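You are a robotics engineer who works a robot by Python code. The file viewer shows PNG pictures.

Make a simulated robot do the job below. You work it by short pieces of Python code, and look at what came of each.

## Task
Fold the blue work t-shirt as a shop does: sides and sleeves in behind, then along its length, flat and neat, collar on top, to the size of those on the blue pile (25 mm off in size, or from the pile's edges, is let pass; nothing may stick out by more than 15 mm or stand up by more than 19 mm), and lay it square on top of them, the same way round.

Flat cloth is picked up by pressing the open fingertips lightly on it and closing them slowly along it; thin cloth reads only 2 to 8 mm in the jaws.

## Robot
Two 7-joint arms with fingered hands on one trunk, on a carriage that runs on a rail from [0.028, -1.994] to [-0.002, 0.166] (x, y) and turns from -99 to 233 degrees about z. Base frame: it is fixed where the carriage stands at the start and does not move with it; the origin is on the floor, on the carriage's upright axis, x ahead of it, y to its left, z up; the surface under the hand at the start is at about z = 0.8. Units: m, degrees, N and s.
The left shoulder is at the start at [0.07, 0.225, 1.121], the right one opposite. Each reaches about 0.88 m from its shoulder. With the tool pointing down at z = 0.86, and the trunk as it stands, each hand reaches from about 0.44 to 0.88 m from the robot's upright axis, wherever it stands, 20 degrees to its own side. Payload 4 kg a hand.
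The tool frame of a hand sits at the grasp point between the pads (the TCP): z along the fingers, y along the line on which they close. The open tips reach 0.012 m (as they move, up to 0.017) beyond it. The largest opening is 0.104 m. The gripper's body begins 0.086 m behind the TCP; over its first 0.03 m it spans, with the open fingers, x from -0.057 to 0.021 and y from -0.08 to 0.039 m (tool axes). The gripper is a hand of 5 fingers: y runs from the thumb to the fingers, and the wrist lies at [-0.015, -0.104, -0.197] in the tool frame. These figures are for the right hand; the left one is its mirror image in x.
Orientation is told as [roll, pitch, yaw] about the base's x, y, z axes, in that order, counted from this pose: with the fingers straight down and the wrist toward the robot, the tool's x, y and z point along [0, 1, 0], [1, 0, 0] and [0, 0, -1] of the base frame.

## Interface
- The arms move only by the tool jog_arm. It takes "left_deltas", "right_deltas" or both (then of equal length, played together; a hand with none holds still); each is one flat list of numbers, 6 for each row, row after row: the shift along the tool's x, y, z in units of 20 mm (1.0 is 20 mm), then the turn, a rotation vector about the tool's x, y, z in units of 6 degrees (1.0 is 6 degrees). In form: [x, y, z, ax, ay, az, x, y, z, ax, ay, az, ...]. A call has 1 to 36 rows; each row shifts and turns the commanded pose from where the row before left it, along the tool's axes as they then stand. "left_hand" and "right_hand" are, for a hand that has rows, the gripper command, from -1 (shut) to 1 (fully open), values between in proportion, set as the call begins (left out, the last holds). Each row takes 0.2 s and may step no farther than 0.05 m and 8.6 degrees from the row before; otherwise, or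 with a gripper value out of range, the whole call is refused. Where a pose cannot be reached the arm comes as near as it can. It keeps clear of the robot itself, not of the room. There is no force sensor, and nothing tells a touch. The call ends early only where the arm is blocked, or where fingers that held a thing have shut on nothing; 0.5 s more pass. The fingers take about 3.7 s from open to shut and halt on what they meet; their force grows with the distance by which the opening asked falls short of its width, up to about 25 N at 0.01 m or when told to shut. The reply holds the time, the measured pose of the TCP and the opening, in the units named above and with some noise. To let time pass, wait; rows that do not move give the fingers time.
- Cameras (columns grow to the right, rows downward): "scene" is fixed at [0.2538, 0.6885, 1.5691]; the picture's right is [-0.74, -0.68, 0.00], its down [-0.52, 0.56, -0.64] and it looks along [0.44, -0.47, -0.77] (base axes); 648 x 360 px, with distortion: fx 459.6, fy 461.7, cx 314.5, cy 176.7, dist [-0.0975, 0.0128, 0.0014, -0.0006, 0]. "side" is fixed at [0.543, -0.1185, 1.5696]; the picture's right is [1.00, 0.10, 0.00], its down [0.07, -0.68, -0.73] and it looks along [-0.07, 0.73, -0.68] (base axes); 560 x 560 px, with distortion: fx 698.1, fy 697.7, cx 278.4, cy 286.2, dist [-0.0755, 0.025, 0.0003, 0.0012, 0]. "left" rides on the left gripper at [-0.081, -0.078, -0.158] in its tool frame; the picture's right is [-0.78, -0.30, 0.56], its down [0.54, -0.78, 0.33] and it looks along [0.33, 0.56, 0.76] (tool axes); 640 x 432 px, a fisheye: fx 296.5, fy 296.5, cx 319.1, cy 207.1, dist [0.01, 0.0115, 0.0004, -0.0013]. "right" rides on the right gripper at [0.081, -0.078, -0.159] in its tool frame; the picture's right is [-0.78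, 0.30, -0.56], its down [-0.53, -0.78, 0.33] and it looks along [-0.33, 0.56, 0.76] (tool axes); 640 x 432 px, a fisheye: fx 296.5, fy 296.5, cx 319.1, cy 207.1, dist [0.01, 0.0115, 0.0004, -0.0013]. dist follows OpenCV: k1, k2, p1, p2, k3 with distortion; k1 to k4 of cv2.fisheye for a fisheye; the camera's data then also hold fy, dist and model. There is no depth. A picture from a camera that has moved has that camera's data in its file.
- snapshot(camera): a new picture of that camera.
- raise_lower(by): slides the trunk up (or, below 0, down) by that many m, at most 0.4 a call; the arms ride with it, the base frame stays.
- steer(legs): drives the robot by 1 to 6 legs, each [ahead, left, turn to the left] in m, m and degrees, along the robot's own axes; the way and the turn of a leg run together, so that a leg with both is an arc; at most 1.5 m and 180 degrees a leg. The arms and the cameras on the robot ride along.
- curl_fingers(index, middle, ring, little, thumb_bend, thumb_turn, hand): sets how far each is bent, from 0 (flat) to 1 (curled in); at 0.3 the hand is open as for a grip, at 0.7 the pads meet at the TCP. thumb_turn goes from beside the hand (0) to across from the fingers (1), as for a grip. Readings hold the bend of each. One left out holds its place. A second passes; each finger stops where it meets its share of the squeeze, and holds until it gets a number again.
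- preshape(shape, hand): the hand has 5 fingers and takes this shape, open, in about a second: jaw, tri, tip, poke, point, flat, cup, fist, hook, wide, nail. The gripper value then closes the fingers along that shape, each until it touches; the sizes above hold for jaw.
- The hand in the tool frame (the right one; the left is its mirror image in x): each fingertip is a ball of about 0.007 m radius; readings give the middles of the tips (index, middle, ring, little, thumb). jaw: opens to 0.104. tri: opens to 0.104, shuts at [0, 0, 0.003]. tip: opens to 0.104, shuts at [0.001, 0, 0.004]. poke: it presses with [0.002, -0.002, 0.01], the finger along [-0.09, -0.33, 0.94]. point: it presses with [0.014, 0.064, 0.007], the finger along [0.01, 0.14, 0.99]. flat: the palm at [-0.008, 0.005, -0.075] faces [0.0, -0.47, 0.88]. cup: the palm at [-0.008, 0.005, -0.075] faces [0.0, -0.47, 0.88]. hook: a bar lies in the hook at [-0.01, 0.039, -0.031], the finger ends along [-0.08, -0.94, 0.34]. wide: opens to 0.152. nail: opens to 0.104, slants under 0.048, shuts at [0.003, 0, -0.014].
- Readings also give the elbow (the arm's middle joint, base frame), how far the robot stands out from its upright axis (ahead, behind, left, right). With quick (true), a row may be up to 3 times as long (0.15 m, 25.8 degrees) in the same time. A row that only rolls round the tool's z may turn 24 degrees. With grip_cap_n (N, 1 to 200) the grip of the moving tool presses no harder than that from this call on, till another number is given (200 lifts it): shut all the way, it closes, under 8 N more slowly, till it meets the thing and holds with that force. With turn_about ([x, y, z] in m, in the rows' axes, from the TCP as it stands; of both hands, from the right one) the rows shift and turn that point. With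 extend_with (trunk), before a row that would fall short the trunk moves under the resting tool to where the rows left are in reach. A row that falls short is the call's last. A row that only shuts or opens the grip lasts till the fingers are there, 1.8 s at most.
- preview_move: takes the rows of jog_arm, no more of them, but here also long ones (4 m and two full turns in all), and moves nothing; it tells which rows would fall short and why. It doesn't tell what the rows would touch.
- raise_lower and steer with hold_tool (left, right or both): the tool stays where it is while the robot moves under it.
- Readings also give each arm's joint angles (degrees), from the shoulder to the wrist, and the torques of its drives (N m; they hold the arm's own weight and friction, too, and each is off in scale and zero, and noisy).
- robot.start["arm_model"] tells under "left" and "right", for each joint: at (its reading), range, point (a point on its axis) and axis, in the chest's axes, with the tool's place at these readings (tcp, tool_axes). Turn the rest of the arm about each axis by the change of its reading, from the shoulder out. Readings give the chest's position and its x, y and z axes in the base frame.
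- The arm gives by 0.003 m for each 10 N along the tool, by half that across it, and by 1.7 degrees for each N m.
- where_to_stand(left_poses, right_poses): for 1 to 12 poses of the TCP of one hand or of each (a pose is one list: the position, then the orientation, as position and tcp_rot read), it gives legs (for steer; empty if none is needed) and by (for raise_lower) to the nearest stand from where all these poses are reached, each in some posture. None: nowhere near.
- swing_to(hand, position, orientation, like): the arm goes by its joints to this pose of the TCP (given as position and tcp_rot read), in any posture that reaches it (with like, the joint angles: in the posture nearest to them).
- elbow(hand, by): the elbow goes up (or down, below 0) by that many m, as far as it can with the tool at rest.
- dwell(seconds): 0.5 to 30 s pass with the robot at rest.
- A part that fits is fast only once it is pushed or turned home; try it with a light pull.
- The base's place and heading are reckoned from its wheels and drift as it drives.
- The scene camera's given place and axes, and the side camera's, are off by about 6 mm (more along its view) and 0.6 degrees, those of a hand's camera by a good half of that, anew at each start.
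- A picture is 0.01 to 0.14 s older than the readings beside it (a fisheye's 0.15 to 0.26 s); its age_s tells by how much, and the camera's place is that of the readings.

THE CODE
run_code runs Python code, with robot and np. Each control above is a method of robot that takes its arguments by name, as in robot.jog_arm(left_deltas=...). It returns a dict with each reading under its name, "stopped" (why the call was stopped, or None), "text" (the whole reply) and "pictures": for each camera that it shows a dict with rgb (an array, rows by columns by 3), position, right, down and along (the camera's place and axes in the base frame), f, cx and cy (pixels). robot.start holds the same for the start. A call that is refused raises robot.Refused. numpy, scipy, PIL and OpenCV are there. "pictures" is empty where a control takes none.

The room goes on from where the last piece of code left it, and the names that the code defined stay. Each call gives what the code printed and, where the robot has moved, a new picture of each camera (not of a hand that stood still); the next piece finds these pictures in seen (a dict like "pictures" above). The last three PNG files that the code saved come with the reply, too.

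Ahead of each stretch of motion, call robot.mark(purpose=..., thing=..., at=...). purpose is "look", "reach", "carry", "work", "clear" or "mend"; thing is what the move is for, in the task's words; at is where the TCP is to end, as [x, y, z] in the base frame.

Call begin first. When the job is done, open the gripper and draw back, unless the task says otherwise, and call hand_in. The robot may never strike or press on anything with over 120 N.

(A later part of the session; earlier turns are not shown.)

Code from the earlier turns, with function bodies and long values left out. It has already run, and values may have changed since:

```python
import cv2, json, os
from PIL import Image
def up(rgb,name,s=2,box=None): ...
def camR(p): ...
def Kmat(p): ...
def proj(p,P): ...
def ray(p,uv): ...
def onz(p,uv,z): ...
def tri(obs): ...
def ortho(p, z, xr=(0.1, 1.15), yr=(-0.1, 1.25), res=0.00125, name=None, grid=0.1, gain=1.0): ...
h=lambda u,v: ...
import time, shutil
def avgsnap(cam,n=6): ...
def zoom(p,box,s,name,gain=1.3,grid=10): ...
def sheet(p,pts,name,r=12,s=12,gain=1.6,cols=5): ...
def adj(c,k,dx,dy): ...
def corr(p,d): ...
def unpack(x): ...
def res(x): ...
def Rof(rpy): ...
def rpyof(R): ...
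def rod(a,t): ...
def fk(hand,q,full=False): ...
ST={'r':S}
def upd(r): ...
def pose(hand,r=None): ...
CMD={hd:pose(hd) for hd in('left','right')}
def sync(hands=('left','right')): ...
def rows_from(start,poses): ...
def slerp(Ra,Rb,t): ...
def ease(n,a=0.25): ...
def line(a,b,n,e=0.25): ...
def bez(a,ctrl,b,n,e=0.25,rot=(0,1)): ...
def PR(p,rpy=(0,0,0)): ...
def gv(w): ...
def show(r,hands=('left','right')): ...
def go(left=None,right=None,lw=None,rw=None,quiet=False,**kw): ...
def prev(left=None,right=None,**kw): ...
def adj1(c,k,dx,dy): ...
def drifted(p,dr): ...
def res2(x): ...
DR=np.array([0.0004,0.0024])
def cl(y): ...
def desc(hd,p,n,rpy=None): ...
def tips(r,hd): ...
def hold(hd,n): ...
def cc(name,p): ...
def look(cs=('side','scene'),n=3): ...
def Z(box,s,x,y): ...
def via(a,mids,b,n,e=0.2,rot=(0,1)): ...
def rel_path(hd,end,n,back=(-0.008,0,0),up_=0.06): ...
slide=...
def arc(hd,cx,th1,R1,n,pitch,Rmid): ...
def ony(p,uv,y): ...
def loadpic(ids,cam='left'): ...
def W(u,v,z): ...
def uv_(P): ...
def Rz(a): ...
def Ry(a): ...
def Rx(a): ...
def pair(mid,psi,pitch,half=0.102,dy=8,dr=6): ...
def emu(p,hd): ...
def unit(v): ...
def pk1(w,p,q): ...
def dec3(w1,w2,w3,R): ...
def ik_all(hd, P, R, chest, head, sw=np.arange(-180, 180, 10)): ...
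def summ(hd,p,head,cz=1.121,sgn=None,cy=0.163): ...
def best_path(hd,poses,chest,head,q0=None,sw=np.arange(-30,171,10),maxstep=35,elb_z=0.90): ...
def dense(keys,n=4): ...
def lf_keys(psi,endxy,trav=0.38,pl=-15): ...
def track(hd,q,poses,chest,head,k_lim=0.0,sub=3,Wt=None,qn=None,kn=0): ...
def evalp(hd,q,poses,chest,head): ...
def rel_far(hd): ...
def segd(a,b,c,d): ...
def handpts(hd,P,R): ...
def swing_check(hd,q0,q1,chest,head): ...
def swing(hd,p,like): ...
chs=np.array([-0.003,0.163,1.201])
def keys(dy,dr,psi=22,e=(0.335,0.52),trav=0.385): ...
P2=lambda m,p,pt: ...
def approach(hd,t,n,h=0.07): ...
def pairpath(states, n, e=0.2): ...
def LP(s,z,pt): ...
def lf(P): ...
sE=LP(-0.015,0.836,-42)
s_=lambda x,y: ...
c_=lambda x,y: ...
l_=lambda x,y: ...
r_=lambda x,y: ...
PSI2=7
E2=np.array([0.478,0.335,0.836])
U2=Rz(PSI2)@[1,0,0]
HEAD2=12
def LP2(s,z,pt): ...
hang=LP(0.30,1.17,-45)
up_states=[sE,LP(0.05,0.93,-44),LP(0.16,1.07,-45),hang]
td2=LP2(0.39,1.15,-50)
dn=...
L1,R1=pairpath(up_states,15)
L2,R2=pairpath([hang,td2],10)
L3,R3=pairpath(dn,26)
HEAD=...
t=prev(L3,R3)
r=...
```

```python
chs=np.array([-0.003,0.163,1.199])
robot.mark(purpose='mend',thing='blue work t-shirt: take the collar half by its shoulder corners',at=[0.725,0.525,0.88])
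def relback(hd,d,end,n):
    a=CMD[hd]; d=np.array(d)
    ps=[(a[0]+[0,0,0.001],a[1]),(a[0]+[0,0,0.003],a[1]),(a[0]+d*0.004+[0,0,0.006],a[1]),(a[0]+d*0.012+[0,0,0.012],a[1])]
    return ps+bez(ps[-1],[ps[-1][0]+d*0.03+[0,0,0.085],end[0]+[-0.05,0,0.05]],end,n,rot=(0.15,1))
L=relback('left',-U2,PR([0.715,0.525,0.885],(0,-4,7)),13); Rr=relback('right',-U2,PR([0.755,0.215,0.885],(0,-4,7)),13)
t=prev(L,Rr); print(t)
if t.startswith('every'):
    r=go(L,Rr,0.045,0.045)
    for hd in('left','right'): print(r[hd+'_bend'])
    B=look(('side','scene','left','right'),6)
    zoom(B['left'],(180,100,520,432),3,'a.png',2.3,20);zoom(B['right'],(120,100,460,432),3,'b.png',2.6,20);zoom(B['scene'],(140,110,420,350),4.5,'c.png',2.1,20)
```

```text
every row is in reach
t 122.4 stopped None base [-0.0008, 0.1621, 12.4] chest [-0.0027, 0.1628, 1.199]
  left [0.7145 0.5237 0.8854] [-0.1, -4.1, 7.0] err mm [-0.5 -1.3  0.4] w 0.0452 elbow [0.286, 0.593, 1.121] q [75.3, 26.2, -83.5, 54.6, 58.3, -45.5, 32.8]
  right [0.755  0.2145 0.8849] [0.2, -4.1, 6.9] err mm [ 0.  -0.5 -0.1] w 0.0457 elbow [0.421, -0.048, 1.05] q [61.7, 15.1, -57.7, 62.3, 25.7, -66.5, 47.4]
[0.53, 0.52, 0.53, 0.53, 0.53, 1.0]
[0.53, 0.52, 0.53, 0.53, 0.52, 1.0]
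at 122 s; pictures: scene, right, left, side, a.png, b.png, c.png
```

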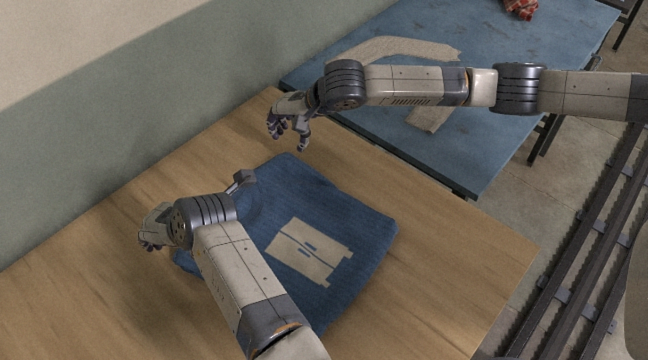

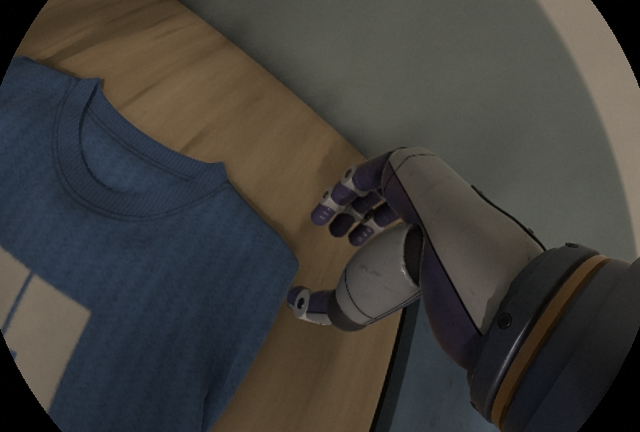

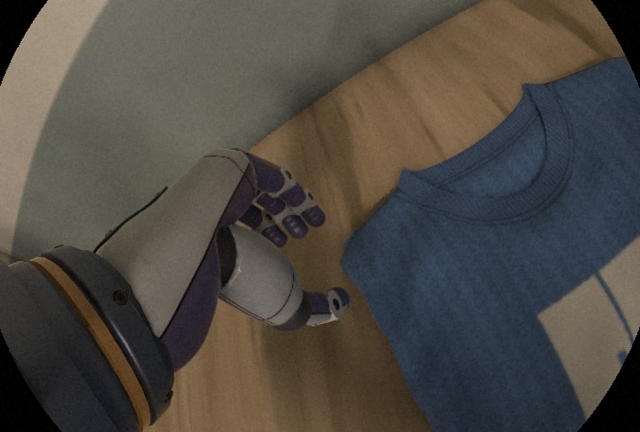

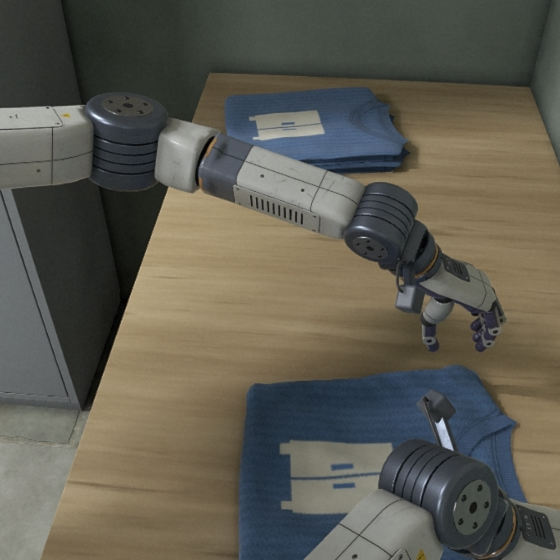

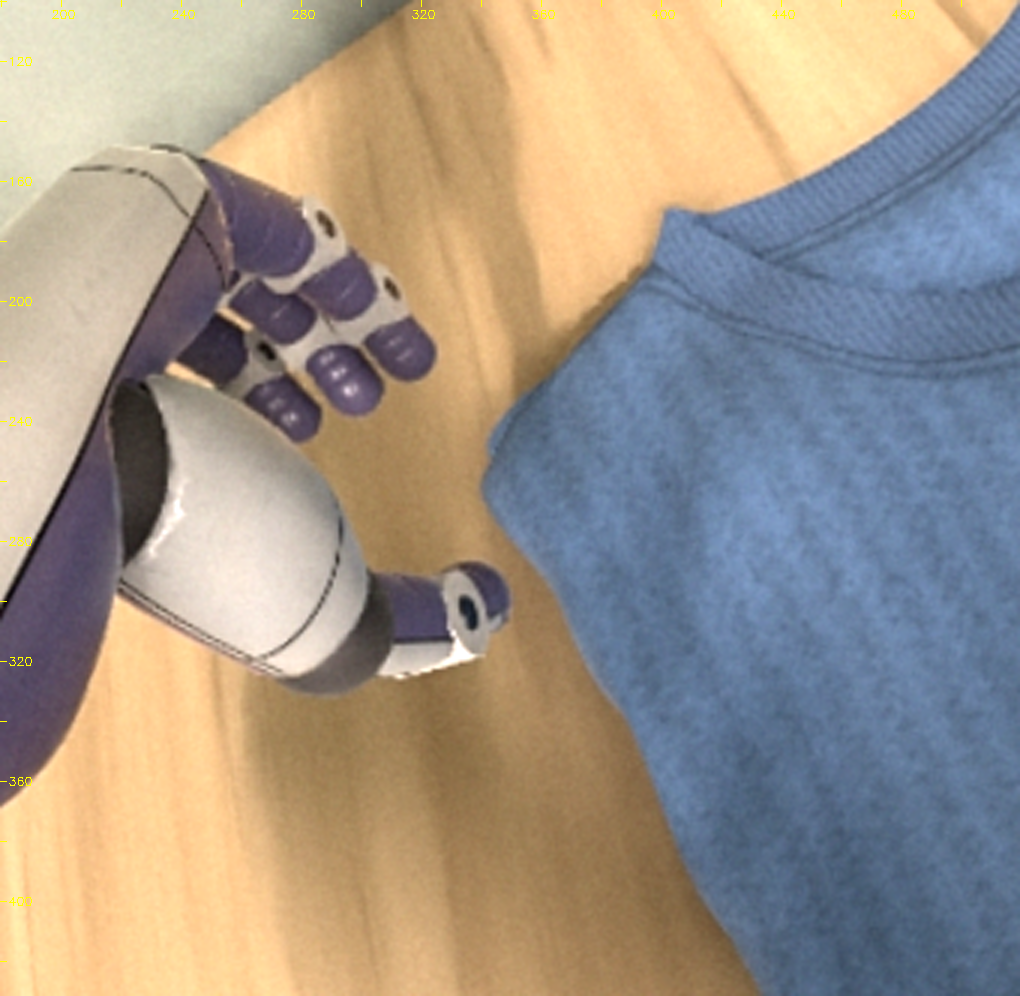

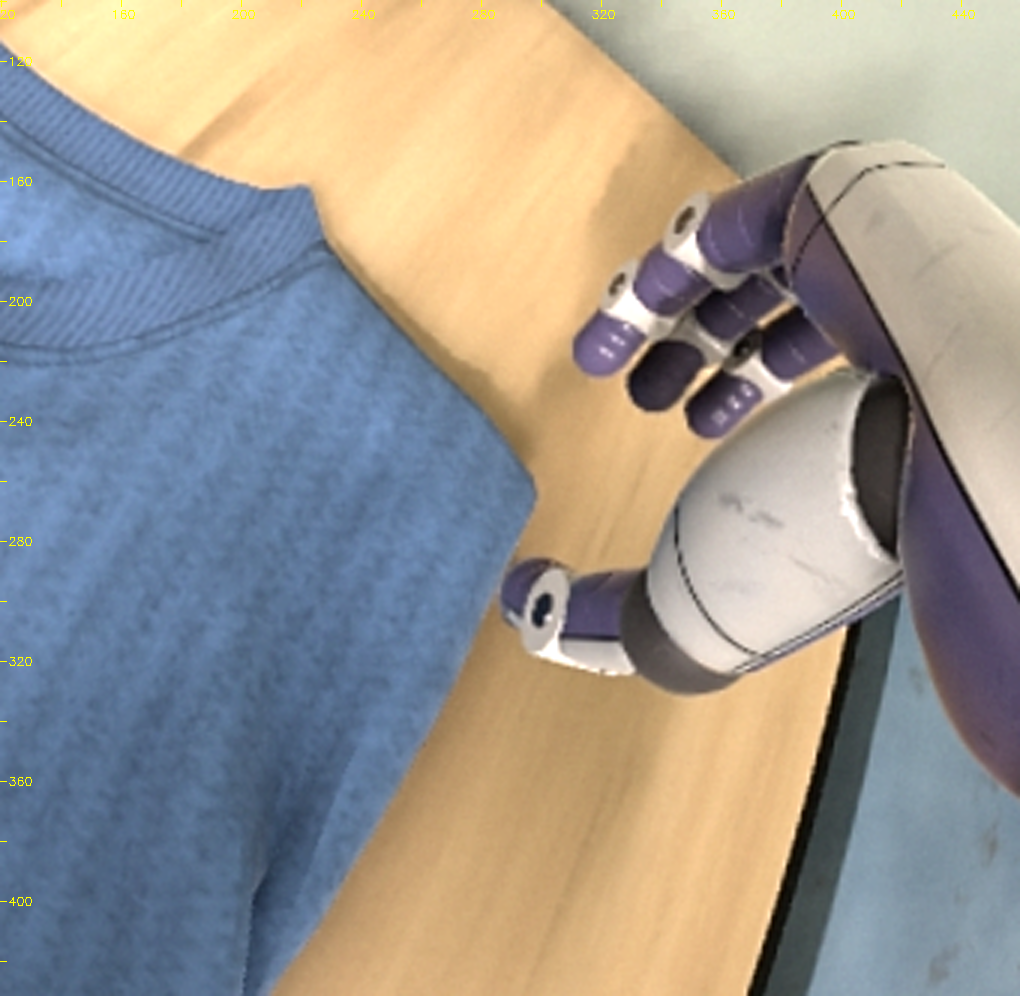

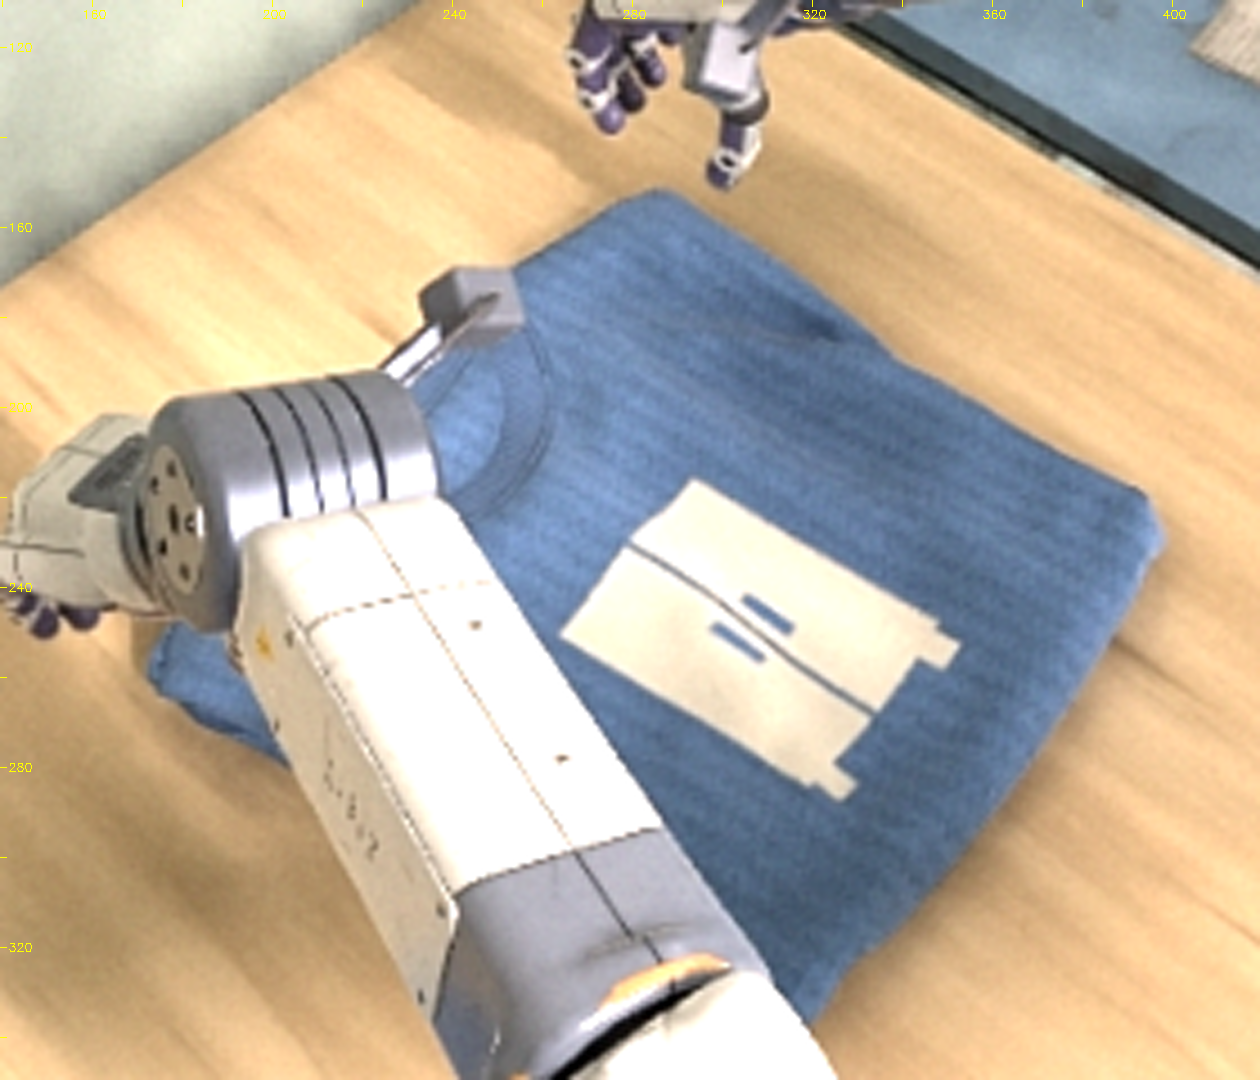

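```python
from scipy import ndimage as ndi
def warp(p,X,Y,Zs,img):
    uv=proj(p,np.stack([X.ravel(),Y.ravel(),np.broadcast_to(Zs,X.shape).ravel()],1)).astype(np.float32)
    H,Wd=img.shape[:2]; ok=((uv[:,0]>1)&(uv[:,0]<Wd-2)&(uv[:,1]>1)&(uv[:,1]<H-2)).reshape(X.shape)
    return cv2.remap(img,uv[:,0].reshape(X.shape),uv[:,1].reshape(X.shape),cv2.INTER_LINEAR),ok
def bluemask(p):
    im=cv2.GaussianBlur(p['rgb'].astype(np.float32),(0,0),0.8); return (im[...,2]>im[...,0]*1.32+2)&(im[...,1]>im[...,0]*1.12)
def sweep(views,xr,yr,zs=np.arange(0.798,0.862,0.0015),res=0.001,win=7,s1=0.8,s2=4,agg=4):
    xs=np.arange(xr[1],xr[0],-res); ys=np.arange(yr[1],yr[0],-res); X,Y=np.meshgrid(xs,ys,indexing='ij')
    G=[np.log(p['rgb'].astype(np.float32).mean(2)+4) for p in views]; C=[]
    for z in zs:
        ws=[]
        for p,g in zip(views,G):
            w,ok=warp(p,X,Y,z,g); w=cv2.GaussianBlur(w,(0,0),s1)-cv2.GaussianBlur(w,(0,0),s2)
            w=w/np.sqrt(cv2.GaussianBlur(w*w,(0,0),3)+2e-5); ws.append((w*ok,ok))
        c=0;n=0
        for i in range(len(ws)):
            for j in range(i): c=c+ws[i][0]*ws[j][0]; n=n+(ws[i][1]&ws[j][1])
        C.append(cv2.GaussianBlur((c/np.maximum(n,1)).astype(np.float32),(0,0),win))
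    C=ndi.gaussian_filter1d(np.array(C),0.7,axis=0); k=C.argmax(0); return X,Y,zs[k],C.max(0)
def hshow(X,Y,Zm,Cf,name,thr=0.15,s=2.4,z0=0.8,z1=0.85,step=0.03):
    im=cv2.applyColorMap(np.clip((Zm-z0)/(z1-z0)*255,0,255).astype(np.uint8),cv2.COLORMAP_TURBO)[...,::-1].copy(); im[Cf<thr]=30
    im=cv2.resize(im,None,fx=s,fy=s,interpolation=cv2.INTER_NEAREST); res=X[0,0]-X[1,0]; n=int(step/res)
    for i in range(n//2,X.shape[0],n):
        for j in range(n//2,X.shape[1],n):
            if Cf[i,j]>thr: cv2.putText(im,f'{(Zm[i,j]-z0)*1000:.0f}',(int(j*s)-8,int(i*s)+4),0,0.45,(255,255,255),2);cv2.putText(im,f'{(Zm[i,j]-z0)*1000:.0f}',(int(j*s)-8,int(i*s)+4),0,0.45,(0,0,0),1)
        cv2.putText(im,f'{X[i,0]:.3f}',(0,int(i*s)-8),0,0.35,(255,255,0),1)
    for j in range(n//2,X.shape[1],n): cv2.putText(im,f'{Y[0,j]:.3f}',(int(j*s)-15,10),0,0.35,(255,255,0),1)
    Image.fromarray(im).save(name)
B=look(('side','scene','left','right'),10)
l_=lambda x,y:Z((180,100),3,x,y); r_=lambda x,y:Z((120,100),3,x,y)
for nm,ob in[('ctip L',[('left',l_(665,207)),('right',(102,79))]),('ctip R',[('left',(523,84)),('right',r_(310,184))]),('print tL',[('left',(538,316))]),]:
    if len(ob)>1: print(nm,tri([(B[c],uv) for c,uv in ob]))
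print('fixed: ctip L',tri([(B['side'],(520,424)),(B['left'],l_(665,207))]))
t0=time.time(); X,Y,Zm,Cf=sweep([B['left'],B['right']],(0.6,0.86),(0.16,0.58)); hshow(X,Y,Zm,Cf,'a.png'); print(time.time()-t0)
ortho(B['left'],0.815,xr=(0.6,0.86),yr=(0.16,0.58),res=0.0004,name='b.png',gain=2.2,grid=0.02)
ortho(B['right'],0.81,xr=(0.6,0.86),yr=(0.16,0.58),res=0.0004,name='c.png',gain=2.4,grid=0.02)
```

```text
ctip L (array([0.81591043, 0.46874755, 0.79531481]), [0.0002, 0.0002])
ctip R (array([0.83429476, 0.31118147, 0.79859575]), [0.0002, 0.0002])
fixed: ctip L (array([0.81655776, 0.46890728, 0.79499461]), [0.0002, 0.0002])
0.7293100357055664
at 122 s; pictures: a.png, b.png, c.png
```

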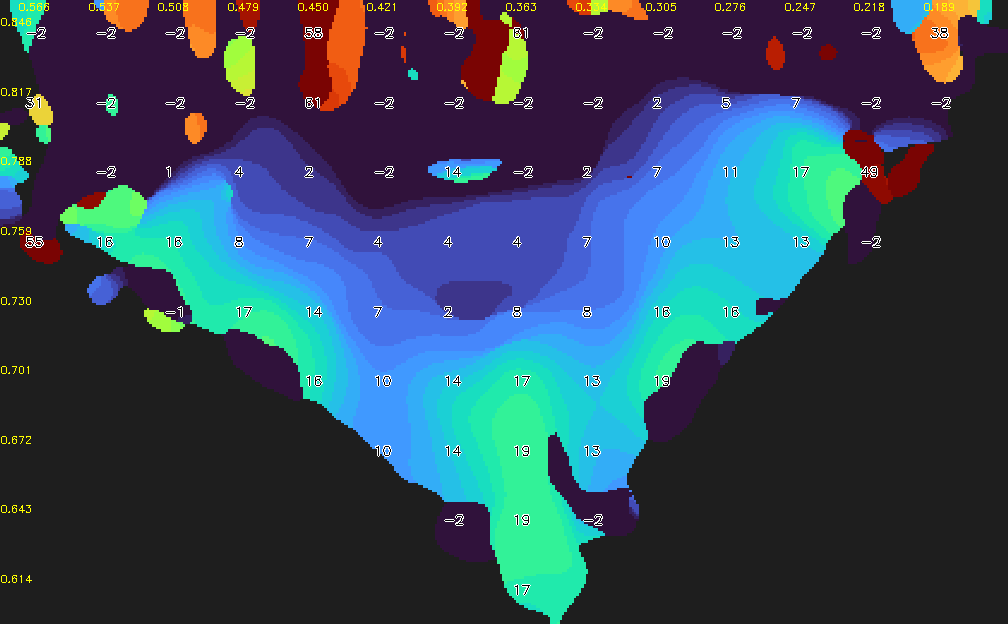

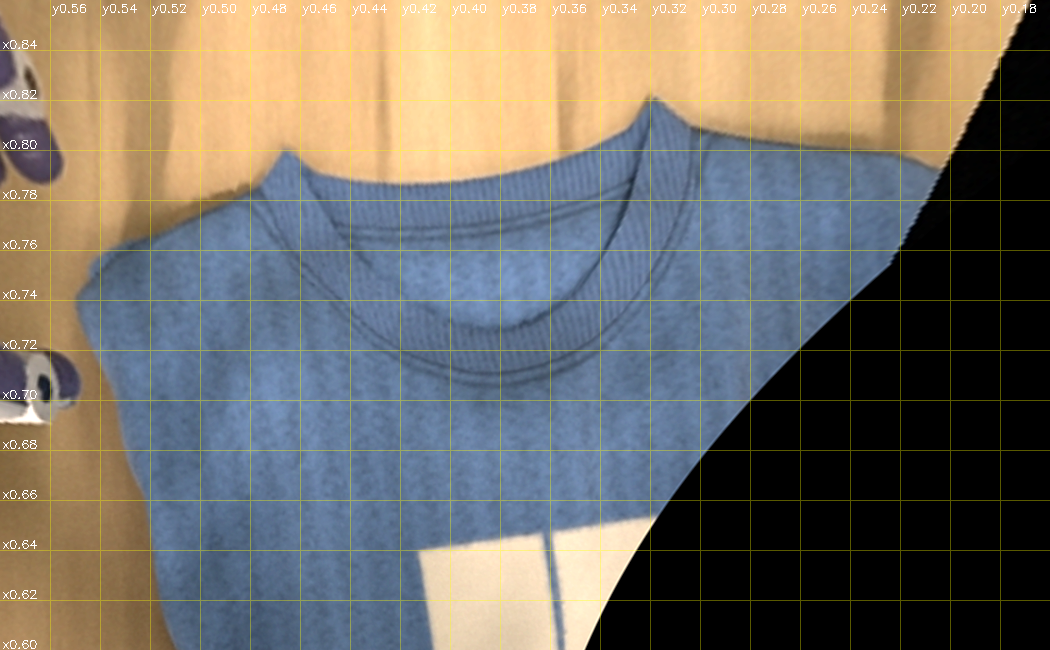

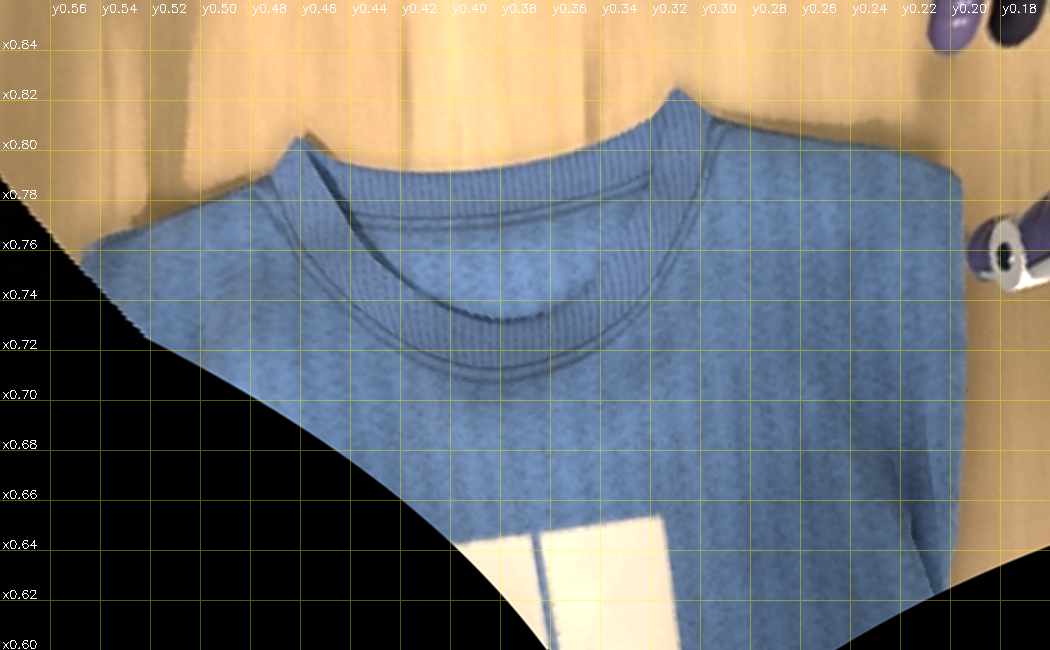

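```python
tl=PR([0.742-DR[0],0.529-DR[1],0.8135],(0,-2,15)); tr=PR([0.765-DR[0],0.2135-DR[1],0.8135],(0,1,0))
L=approach('left',tl,8); Rr=approach('right',tr,8)
t=prev(L,Rr); print(t)
if t.startswith('every'):
    r=go(L,Rr,0.040,0.045)
    B=look(('left','right'),4)
    zoom(B['left'],(220,140,460,380),4,'a.png',2.6,20);zoom(B['right'],(180,140,420,380),4,'b.png',2.9,20)
```

```text
every row is in reach
t 124.3 stopped None base [-0.0008, 0.1621, 12.4] chest [-0.0046, 0.1624, 1.2004]
  left [0.7407 0.5257 0.8187] [-0.1, -2.1, 15.1] err mm [-0.9 -0.9  5.2] w 0.0399 elbow [0.321, 0.509, 1.094] q [71.2, 10.7, -81.4, 26.0, 59.4, -39.5, 28.4]
  right [0.7636 0.211  0.8164] [0.0, 0.8, 0.2] err mm [-1.  -0.1  2.9] w 0.0456 elbow [0.416, -0.005, 1.047] q [61.4, 7.7, -58.8, 43.9, 25.0, -60.6, 49.6]
at 124 s; pictures: scene, right, left, side, a.png, b.png
```

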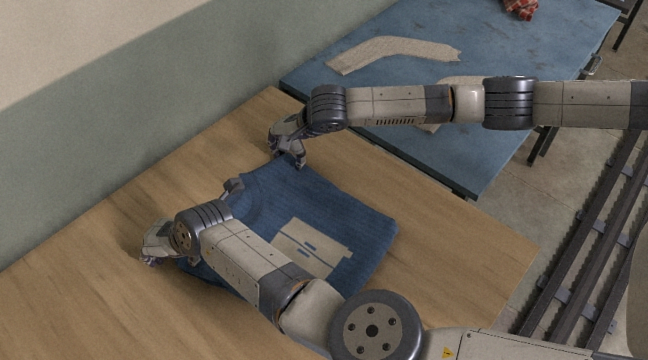

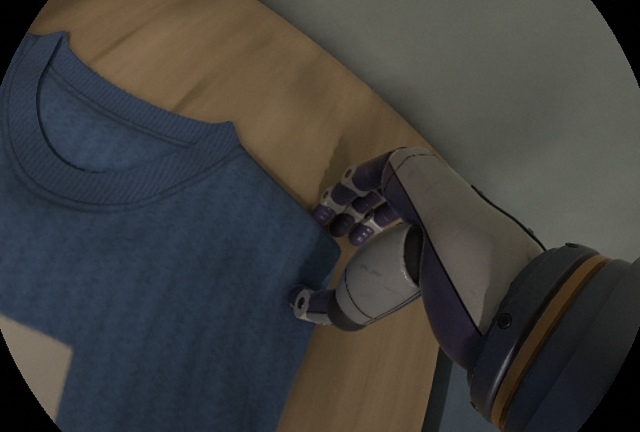

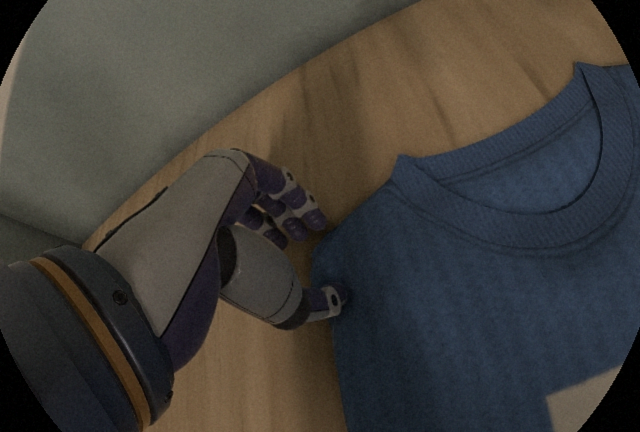

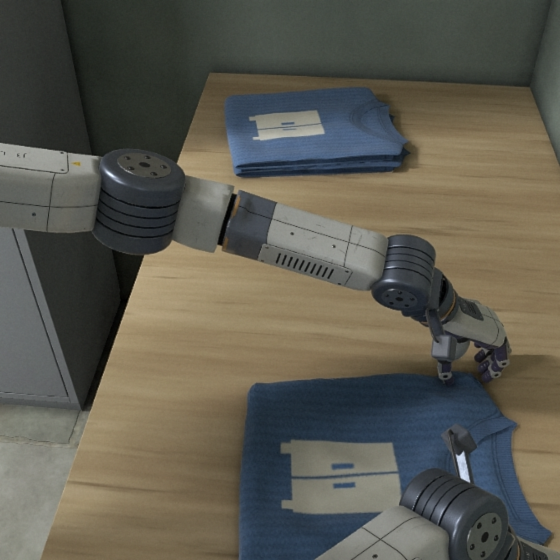

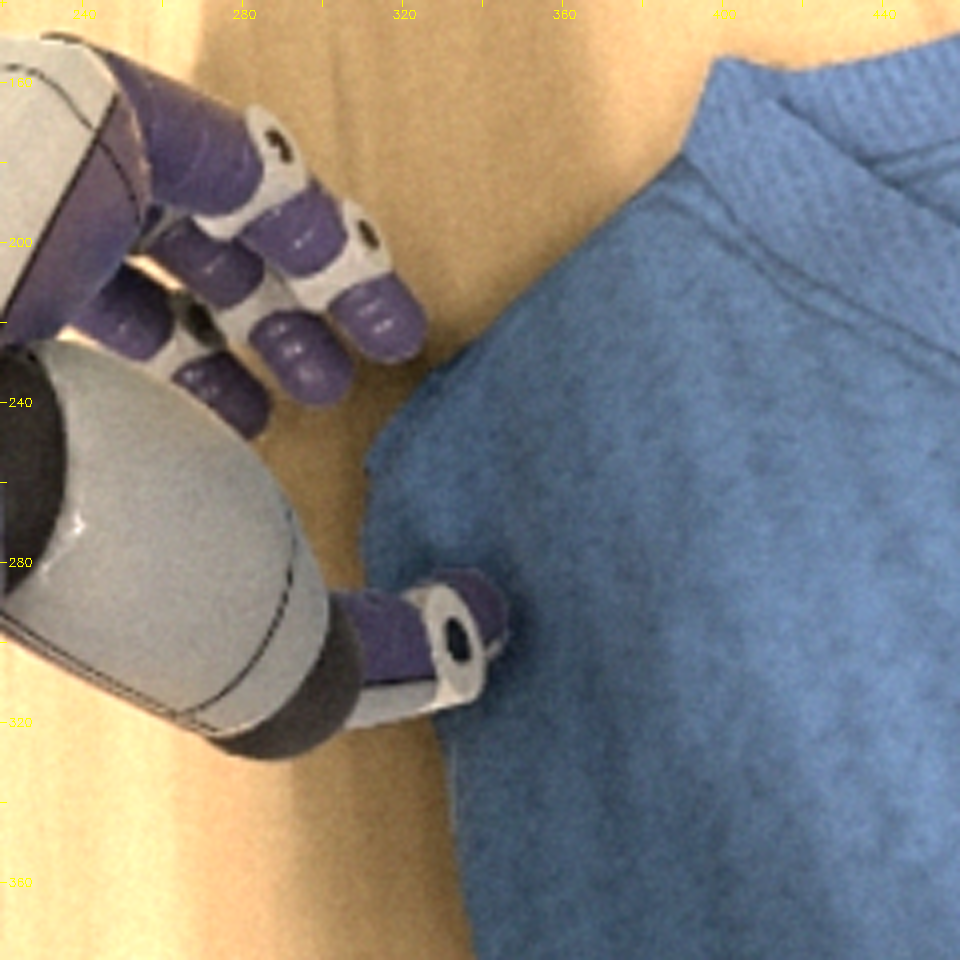

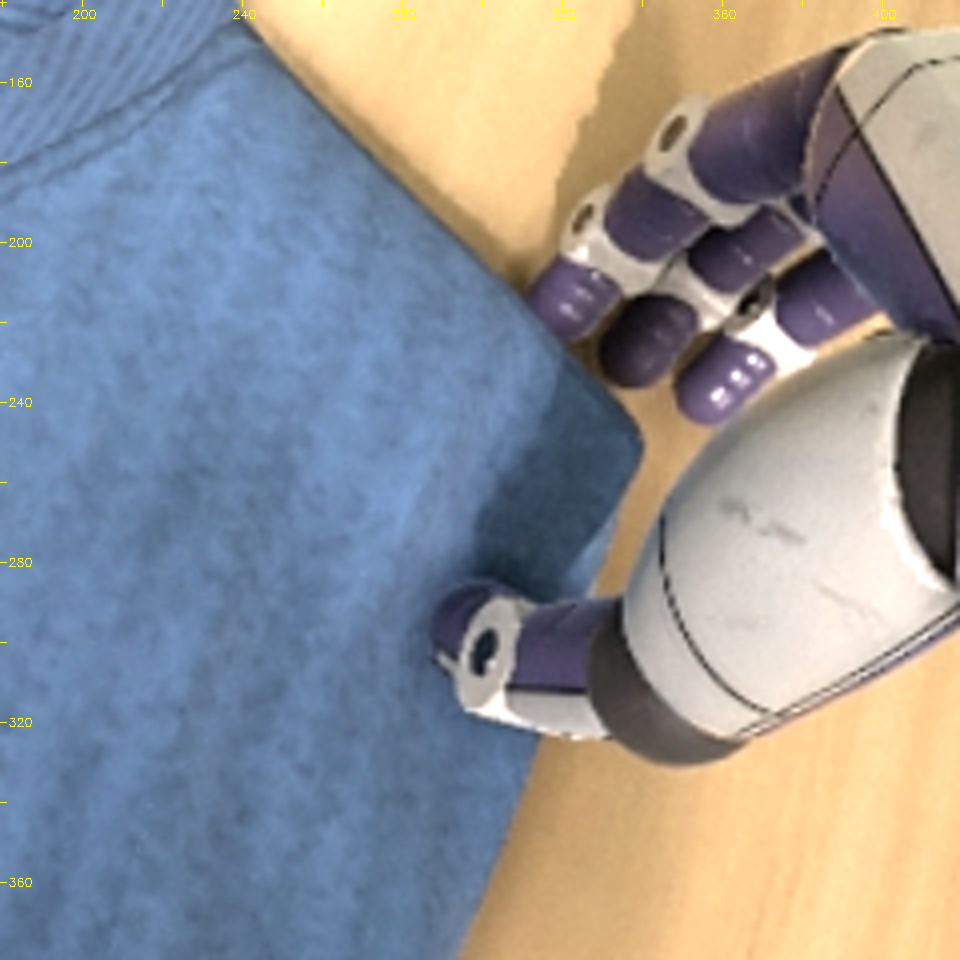

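```python
def close_to_thumb(hd,w,n=None,R=None,z=None,thumb_end=0.013):
    a=CMD[hd]; R=a[1] if R is None else R; d=R[:,1].copy(); d[2]=0; d=unit(d); tr=(w/2+0.007-thumb_end)
    n=n or int(np.ceil(w/0.028/0.2)); P=a[0].copy()
    if z is not None: P[2]=z
    return [(P-d*tr*min(1,(i+1)/(n-1)),R) for i in range(n)]
L=close_to_thumb('left',0.040,8,Rof((0,-7,15)),0.8195); Rr=close_to_thumb('right',0.045,8)
L=[(p+[0,0,-0.0015*i/7],R) for i,(p,R) in enumerate(L)]
r=go(L+[L[-1]],Rr+[Rr[-1]],0,0)
for hd in('left','right'): print(r[hd+'_fingertips'],r[hd+'_bend'])
if not r['stopped']:
    robot.mark(purpose='mend',thing='blue work t-shirt: open the collar half toward me',at=[0.69,0.52,0.90])
    L=line(CMD['left'],(CMD['left'][0]+[-0.035,-0.004,0.08],Rof((0,-7,12))),6); Rr=line(CMD['right'],(CMD['right'][0]+[-0.035,-0.004,0.085],Rof((0,0,2))),6)
    r=go(L,Rr)
    B=look(('scene','side'),4); zoom(B['scene'],(110,100,420,350),4,'a.png',2.1,20); zoom(B['side'],(330,300,560,560),4,'b.png',1.8,20)
```

```text
t 126.6 stopped None base [-0.0008, 0.1621, 12.4] chest [-0.004, 0.1625, 1.1996]
  left [0.7274 0.5215 0.8207] [-0.3, -7.0, 15.2] err mm [-0.7 -1.5  2.7] w 0.0 elbow [0.299, 0.558, 1.094] q [71.1, 19.7, -88.4, 44.9, 48.3, -38.4, 48.3]
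  right [0.7475 0.2114 0.8169] [0.1, 0.8, 0.2] err mm [-0.6  0.3  3.4] w 0.0 elbow [0.412, -0.021, 1.036] q [59.3, 10.3, -58.9, 51.3, 23.8, -64.1, 52.3]
[[-0.0056, 0.0045, 0.004], [0.0117, 0.0006, 0.0053], [0.0282, -0.0009, -0.0005], [0.0433, 0.0019, -0.0116], [0.0012, -0.0057, 0.0055]] [0.7, 0.71, 0.72, 0.72, 0.32, 1.0]
[[0.0071, 0.0021, 0.0038], [-0.0111, 0.0045, 0.004], [-0.0266, -0.0006, 0.0007], [-0.043, 0.0025, -0.0121], [0.0008, -0.0122, 0.0042]] [0.7, 0.71, 0.72, 0.72, 0.68, 1.0]
t 128.6 stopped None base [-0.0008, 0.1621, 12.4] chest [-0.0025, 0.163, 1.1997]
  left [0.6923 0.5179 0.8979] [0.4, -7.0, 11.9] err mm [-0.8 -1.1 -0.1] w 0.0 elbow [0.269, 0.618, 1.133] q [77.0, 31.5, -88.2, 67.9, 48.0, -48.6, 51.3]
  right [0.7126 0.2062 0.8987] [0.0, -0.1, 2.0] err mm [-0.5 -0.9  0.2] w 0.0 elbow [0.418, -0.066, 1.048] q [60.7, 18.0, -57.9, 72.9, 26.5, -78.4, 54.4]
at 132 s; pictures: scene, right, left, side, a.png, b.png
```

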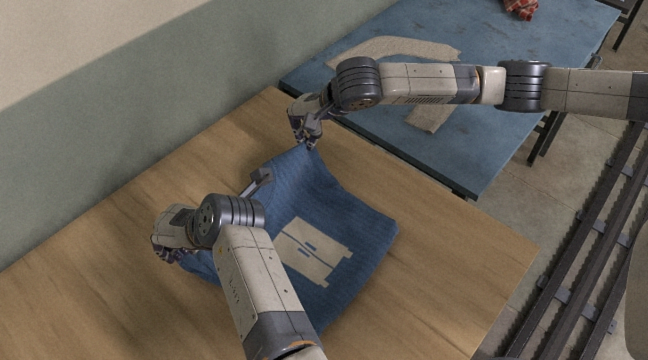

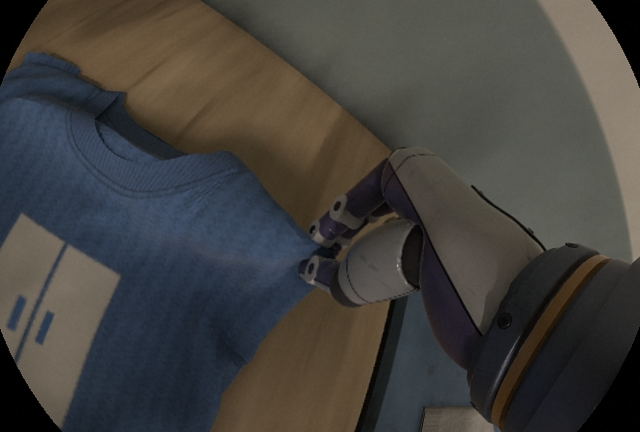

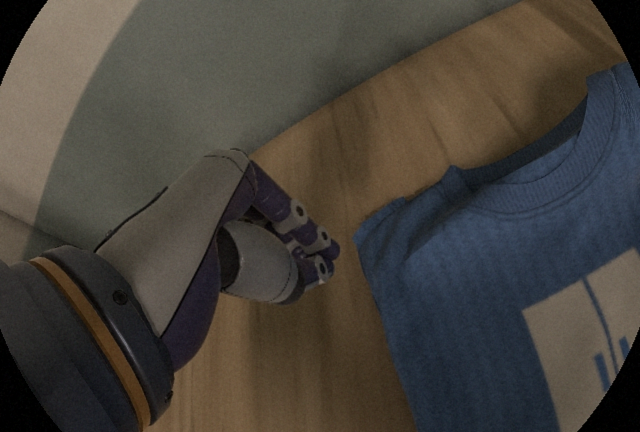

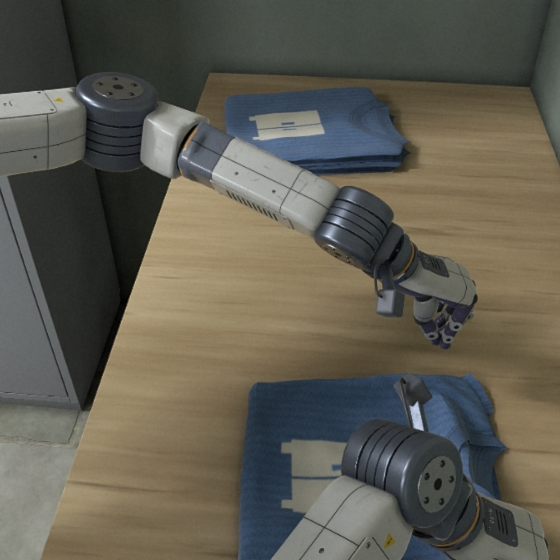

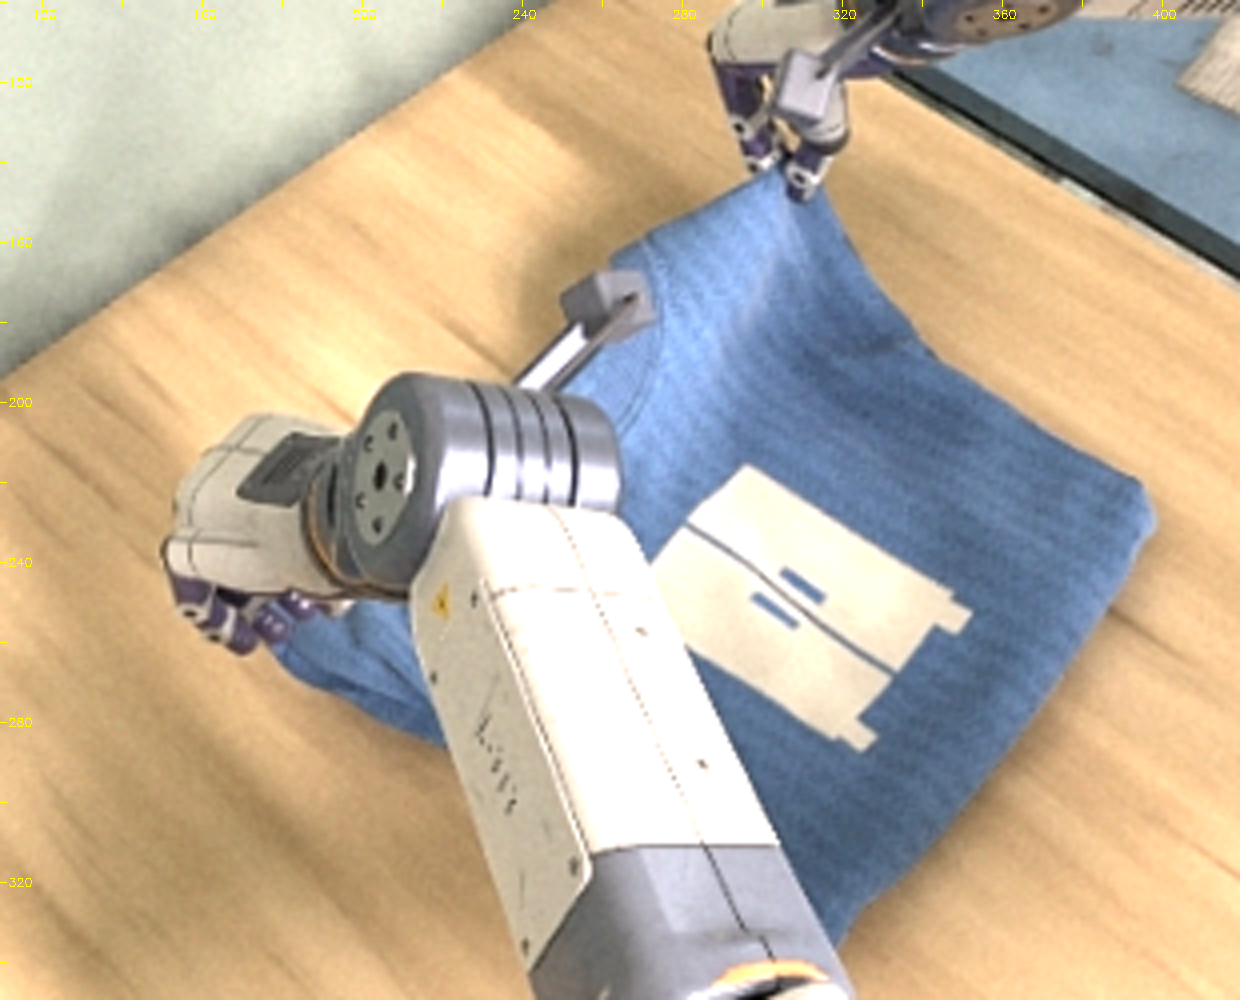

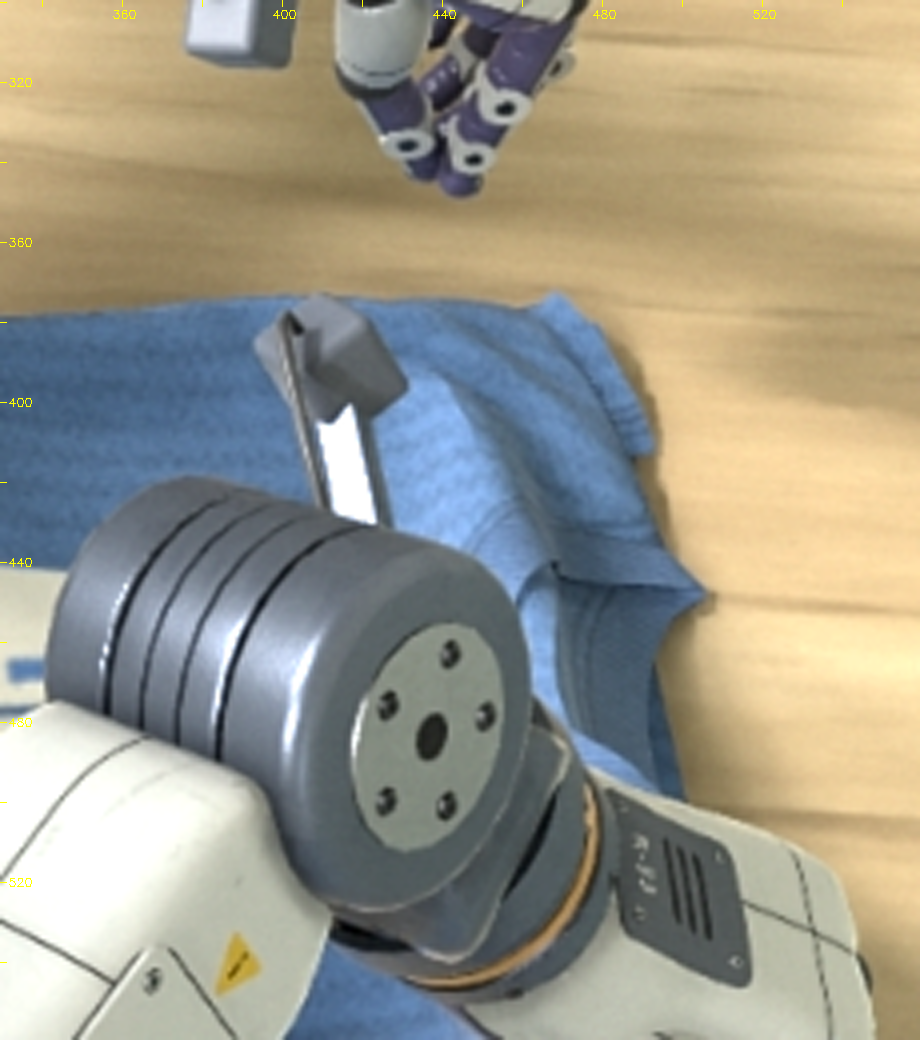

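```python
import inspect
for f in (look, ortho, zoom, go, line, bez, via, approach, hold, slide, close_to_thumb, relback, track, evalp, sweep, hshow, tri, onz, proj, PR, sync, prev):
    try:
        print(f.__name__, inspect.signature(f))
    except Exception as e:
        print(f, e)
B=look(['scene','side','left','right'],4)
from PIL import Image
for k in B: print(k, B[k]['rgb'].shape)
ims=[Image.fromarray(np.clip(B[k]['rgb'],0,255).astype('uint8')) for k in ['scene','side','left','right']]
W_=Image.new('RGB',(1300,1000))
W_.paste(ims[0],(0,0));W_.paste(ims[1],(660,0));W_.paste(ims[2],(0,565));W_.paste(ims[3],(650,565))
W_.save('all.png')
print(ST['r']['text'][:2500])
```

```text
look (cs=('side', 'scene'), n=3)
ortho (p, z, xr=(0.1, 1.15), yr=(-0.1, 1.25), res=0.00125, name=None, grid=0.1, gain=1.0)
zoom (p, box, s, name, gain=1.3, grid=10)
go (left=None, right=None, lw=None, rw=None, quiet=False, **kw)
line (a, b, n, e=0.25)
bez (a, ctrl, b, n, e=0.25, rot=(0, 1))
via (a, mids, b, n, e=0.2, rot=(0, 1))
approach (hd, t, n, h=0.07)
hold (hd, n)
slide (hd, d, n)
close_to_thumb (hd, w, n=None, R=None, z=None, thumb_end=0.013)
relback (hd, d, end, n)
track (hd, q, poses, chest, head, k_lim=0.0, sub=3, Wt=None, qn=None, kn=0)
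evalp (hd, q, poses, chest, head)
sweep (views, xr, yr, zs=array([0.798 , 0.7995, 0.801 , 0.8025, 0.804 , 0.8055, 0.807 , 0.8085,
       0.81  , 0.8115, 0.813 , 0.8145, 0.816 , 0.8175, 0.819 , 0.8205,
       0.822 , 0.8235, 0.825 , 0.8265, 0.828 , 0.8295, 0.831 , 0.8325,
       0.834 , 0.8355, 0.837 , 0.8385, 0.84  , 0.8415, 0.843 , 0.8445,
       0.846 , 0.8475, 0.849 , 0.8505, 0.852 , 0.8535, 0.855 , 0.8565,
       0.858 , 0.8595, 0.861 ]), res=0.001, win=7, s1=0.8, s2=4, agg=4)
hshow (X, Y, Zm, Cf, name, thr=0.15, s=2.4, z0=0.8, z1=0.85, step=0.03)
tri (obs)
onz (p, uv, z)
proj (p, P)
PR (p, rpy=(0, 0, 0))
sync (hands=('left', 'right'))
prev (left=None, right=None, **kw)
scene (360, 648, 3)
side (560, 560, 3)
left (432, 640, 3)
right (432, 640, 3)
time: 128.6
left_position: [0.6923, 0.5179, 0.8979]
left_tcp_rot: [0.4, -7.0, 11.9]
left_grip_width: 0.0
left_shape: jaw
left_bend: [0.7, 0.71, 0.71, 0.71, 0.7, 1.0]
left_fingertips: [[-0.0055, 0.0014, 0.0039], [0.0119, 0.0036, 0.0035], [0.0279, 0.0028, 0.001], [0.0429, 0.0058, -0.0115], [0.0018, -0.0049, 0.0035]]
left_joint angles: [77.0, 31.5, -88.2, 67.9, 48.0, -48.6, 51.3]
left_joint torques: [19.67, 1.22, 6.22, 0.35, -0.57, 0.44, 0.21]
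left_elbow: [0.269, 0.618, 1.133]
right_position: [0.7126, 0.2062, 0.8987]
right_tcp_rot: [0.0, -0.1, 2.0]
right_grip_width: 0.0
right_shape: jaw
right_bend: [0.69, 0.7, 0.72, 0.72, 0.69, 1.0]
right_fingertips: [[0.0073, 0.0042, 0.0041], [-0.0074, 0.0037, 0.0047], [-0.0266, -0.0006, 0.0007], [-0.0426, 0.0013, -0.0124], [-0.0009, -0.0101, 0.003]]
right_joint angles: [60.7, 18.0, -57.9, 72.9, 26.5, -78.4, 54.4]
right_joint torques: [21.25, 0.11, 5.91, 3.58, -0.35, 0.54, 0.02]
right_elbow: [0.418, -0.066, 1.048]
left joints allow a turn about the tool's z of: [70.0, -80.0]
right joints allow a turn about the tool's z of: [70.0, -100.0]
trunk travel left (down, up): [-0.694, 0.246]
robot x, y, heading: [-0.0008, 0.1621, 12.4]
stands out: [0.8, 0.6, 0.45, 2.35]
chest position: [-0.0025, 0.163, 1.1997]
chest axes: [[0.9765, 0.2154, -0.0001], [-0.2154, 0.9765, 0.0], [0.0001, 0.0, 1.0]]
at 139 s; pictures: all.png
```

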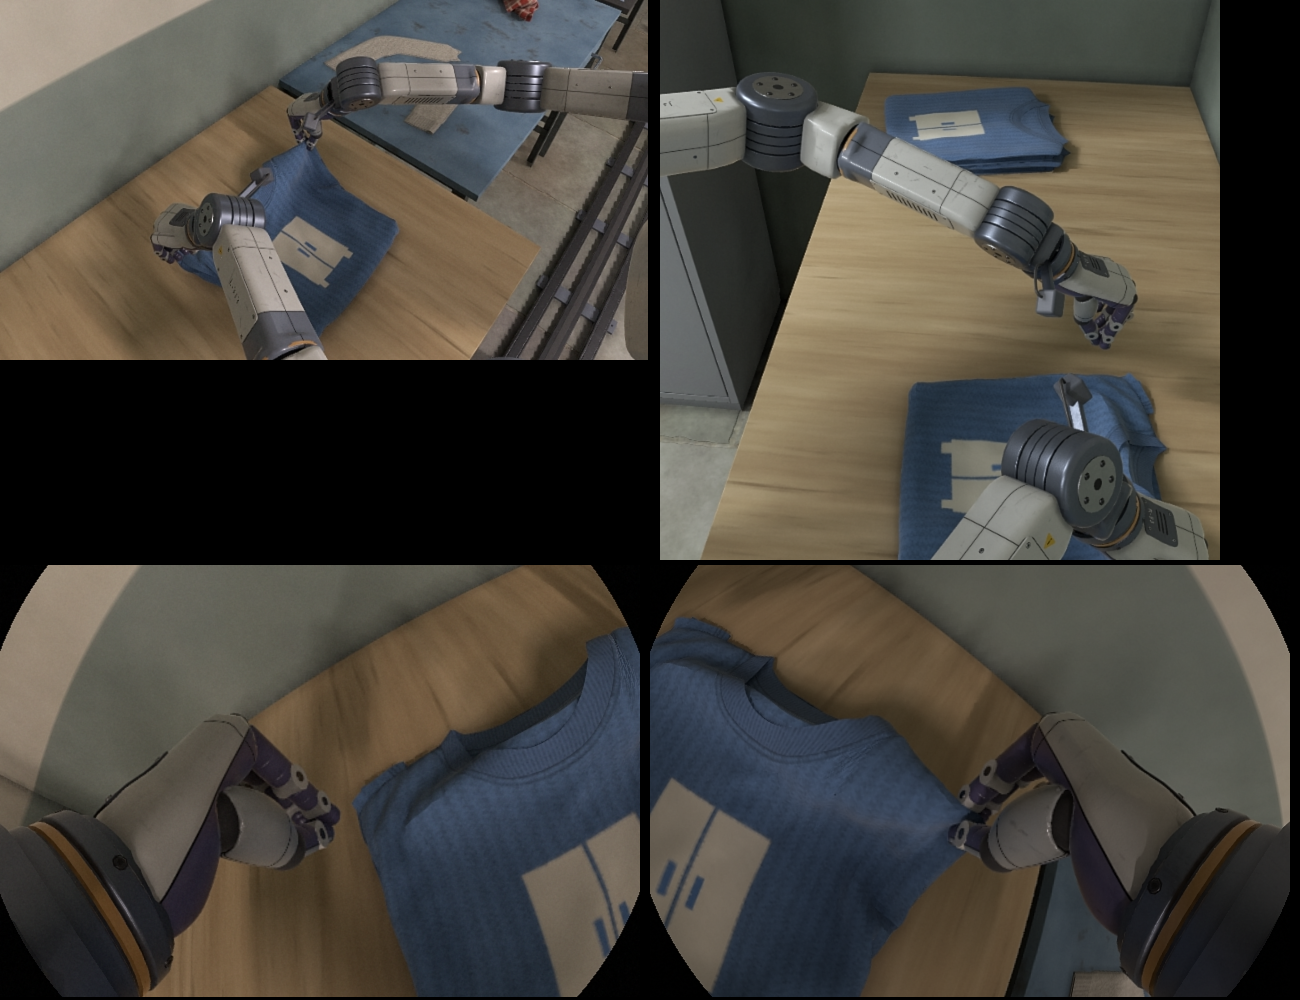

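```python
zoom(B['left'],(320,60,640,330),4,'zl.png',gain=1.8,grid=20)
zoom(B['side'],(380,350,540,520),6,'zs.png',gain=1.6,grid=10)
zoom(B['right'],(0,30,360,300),3.5,'zr.png',gain=1.8,grid=20)
```

```text
at 139 s; pictures: zl.png, zs.png, zr.png
```

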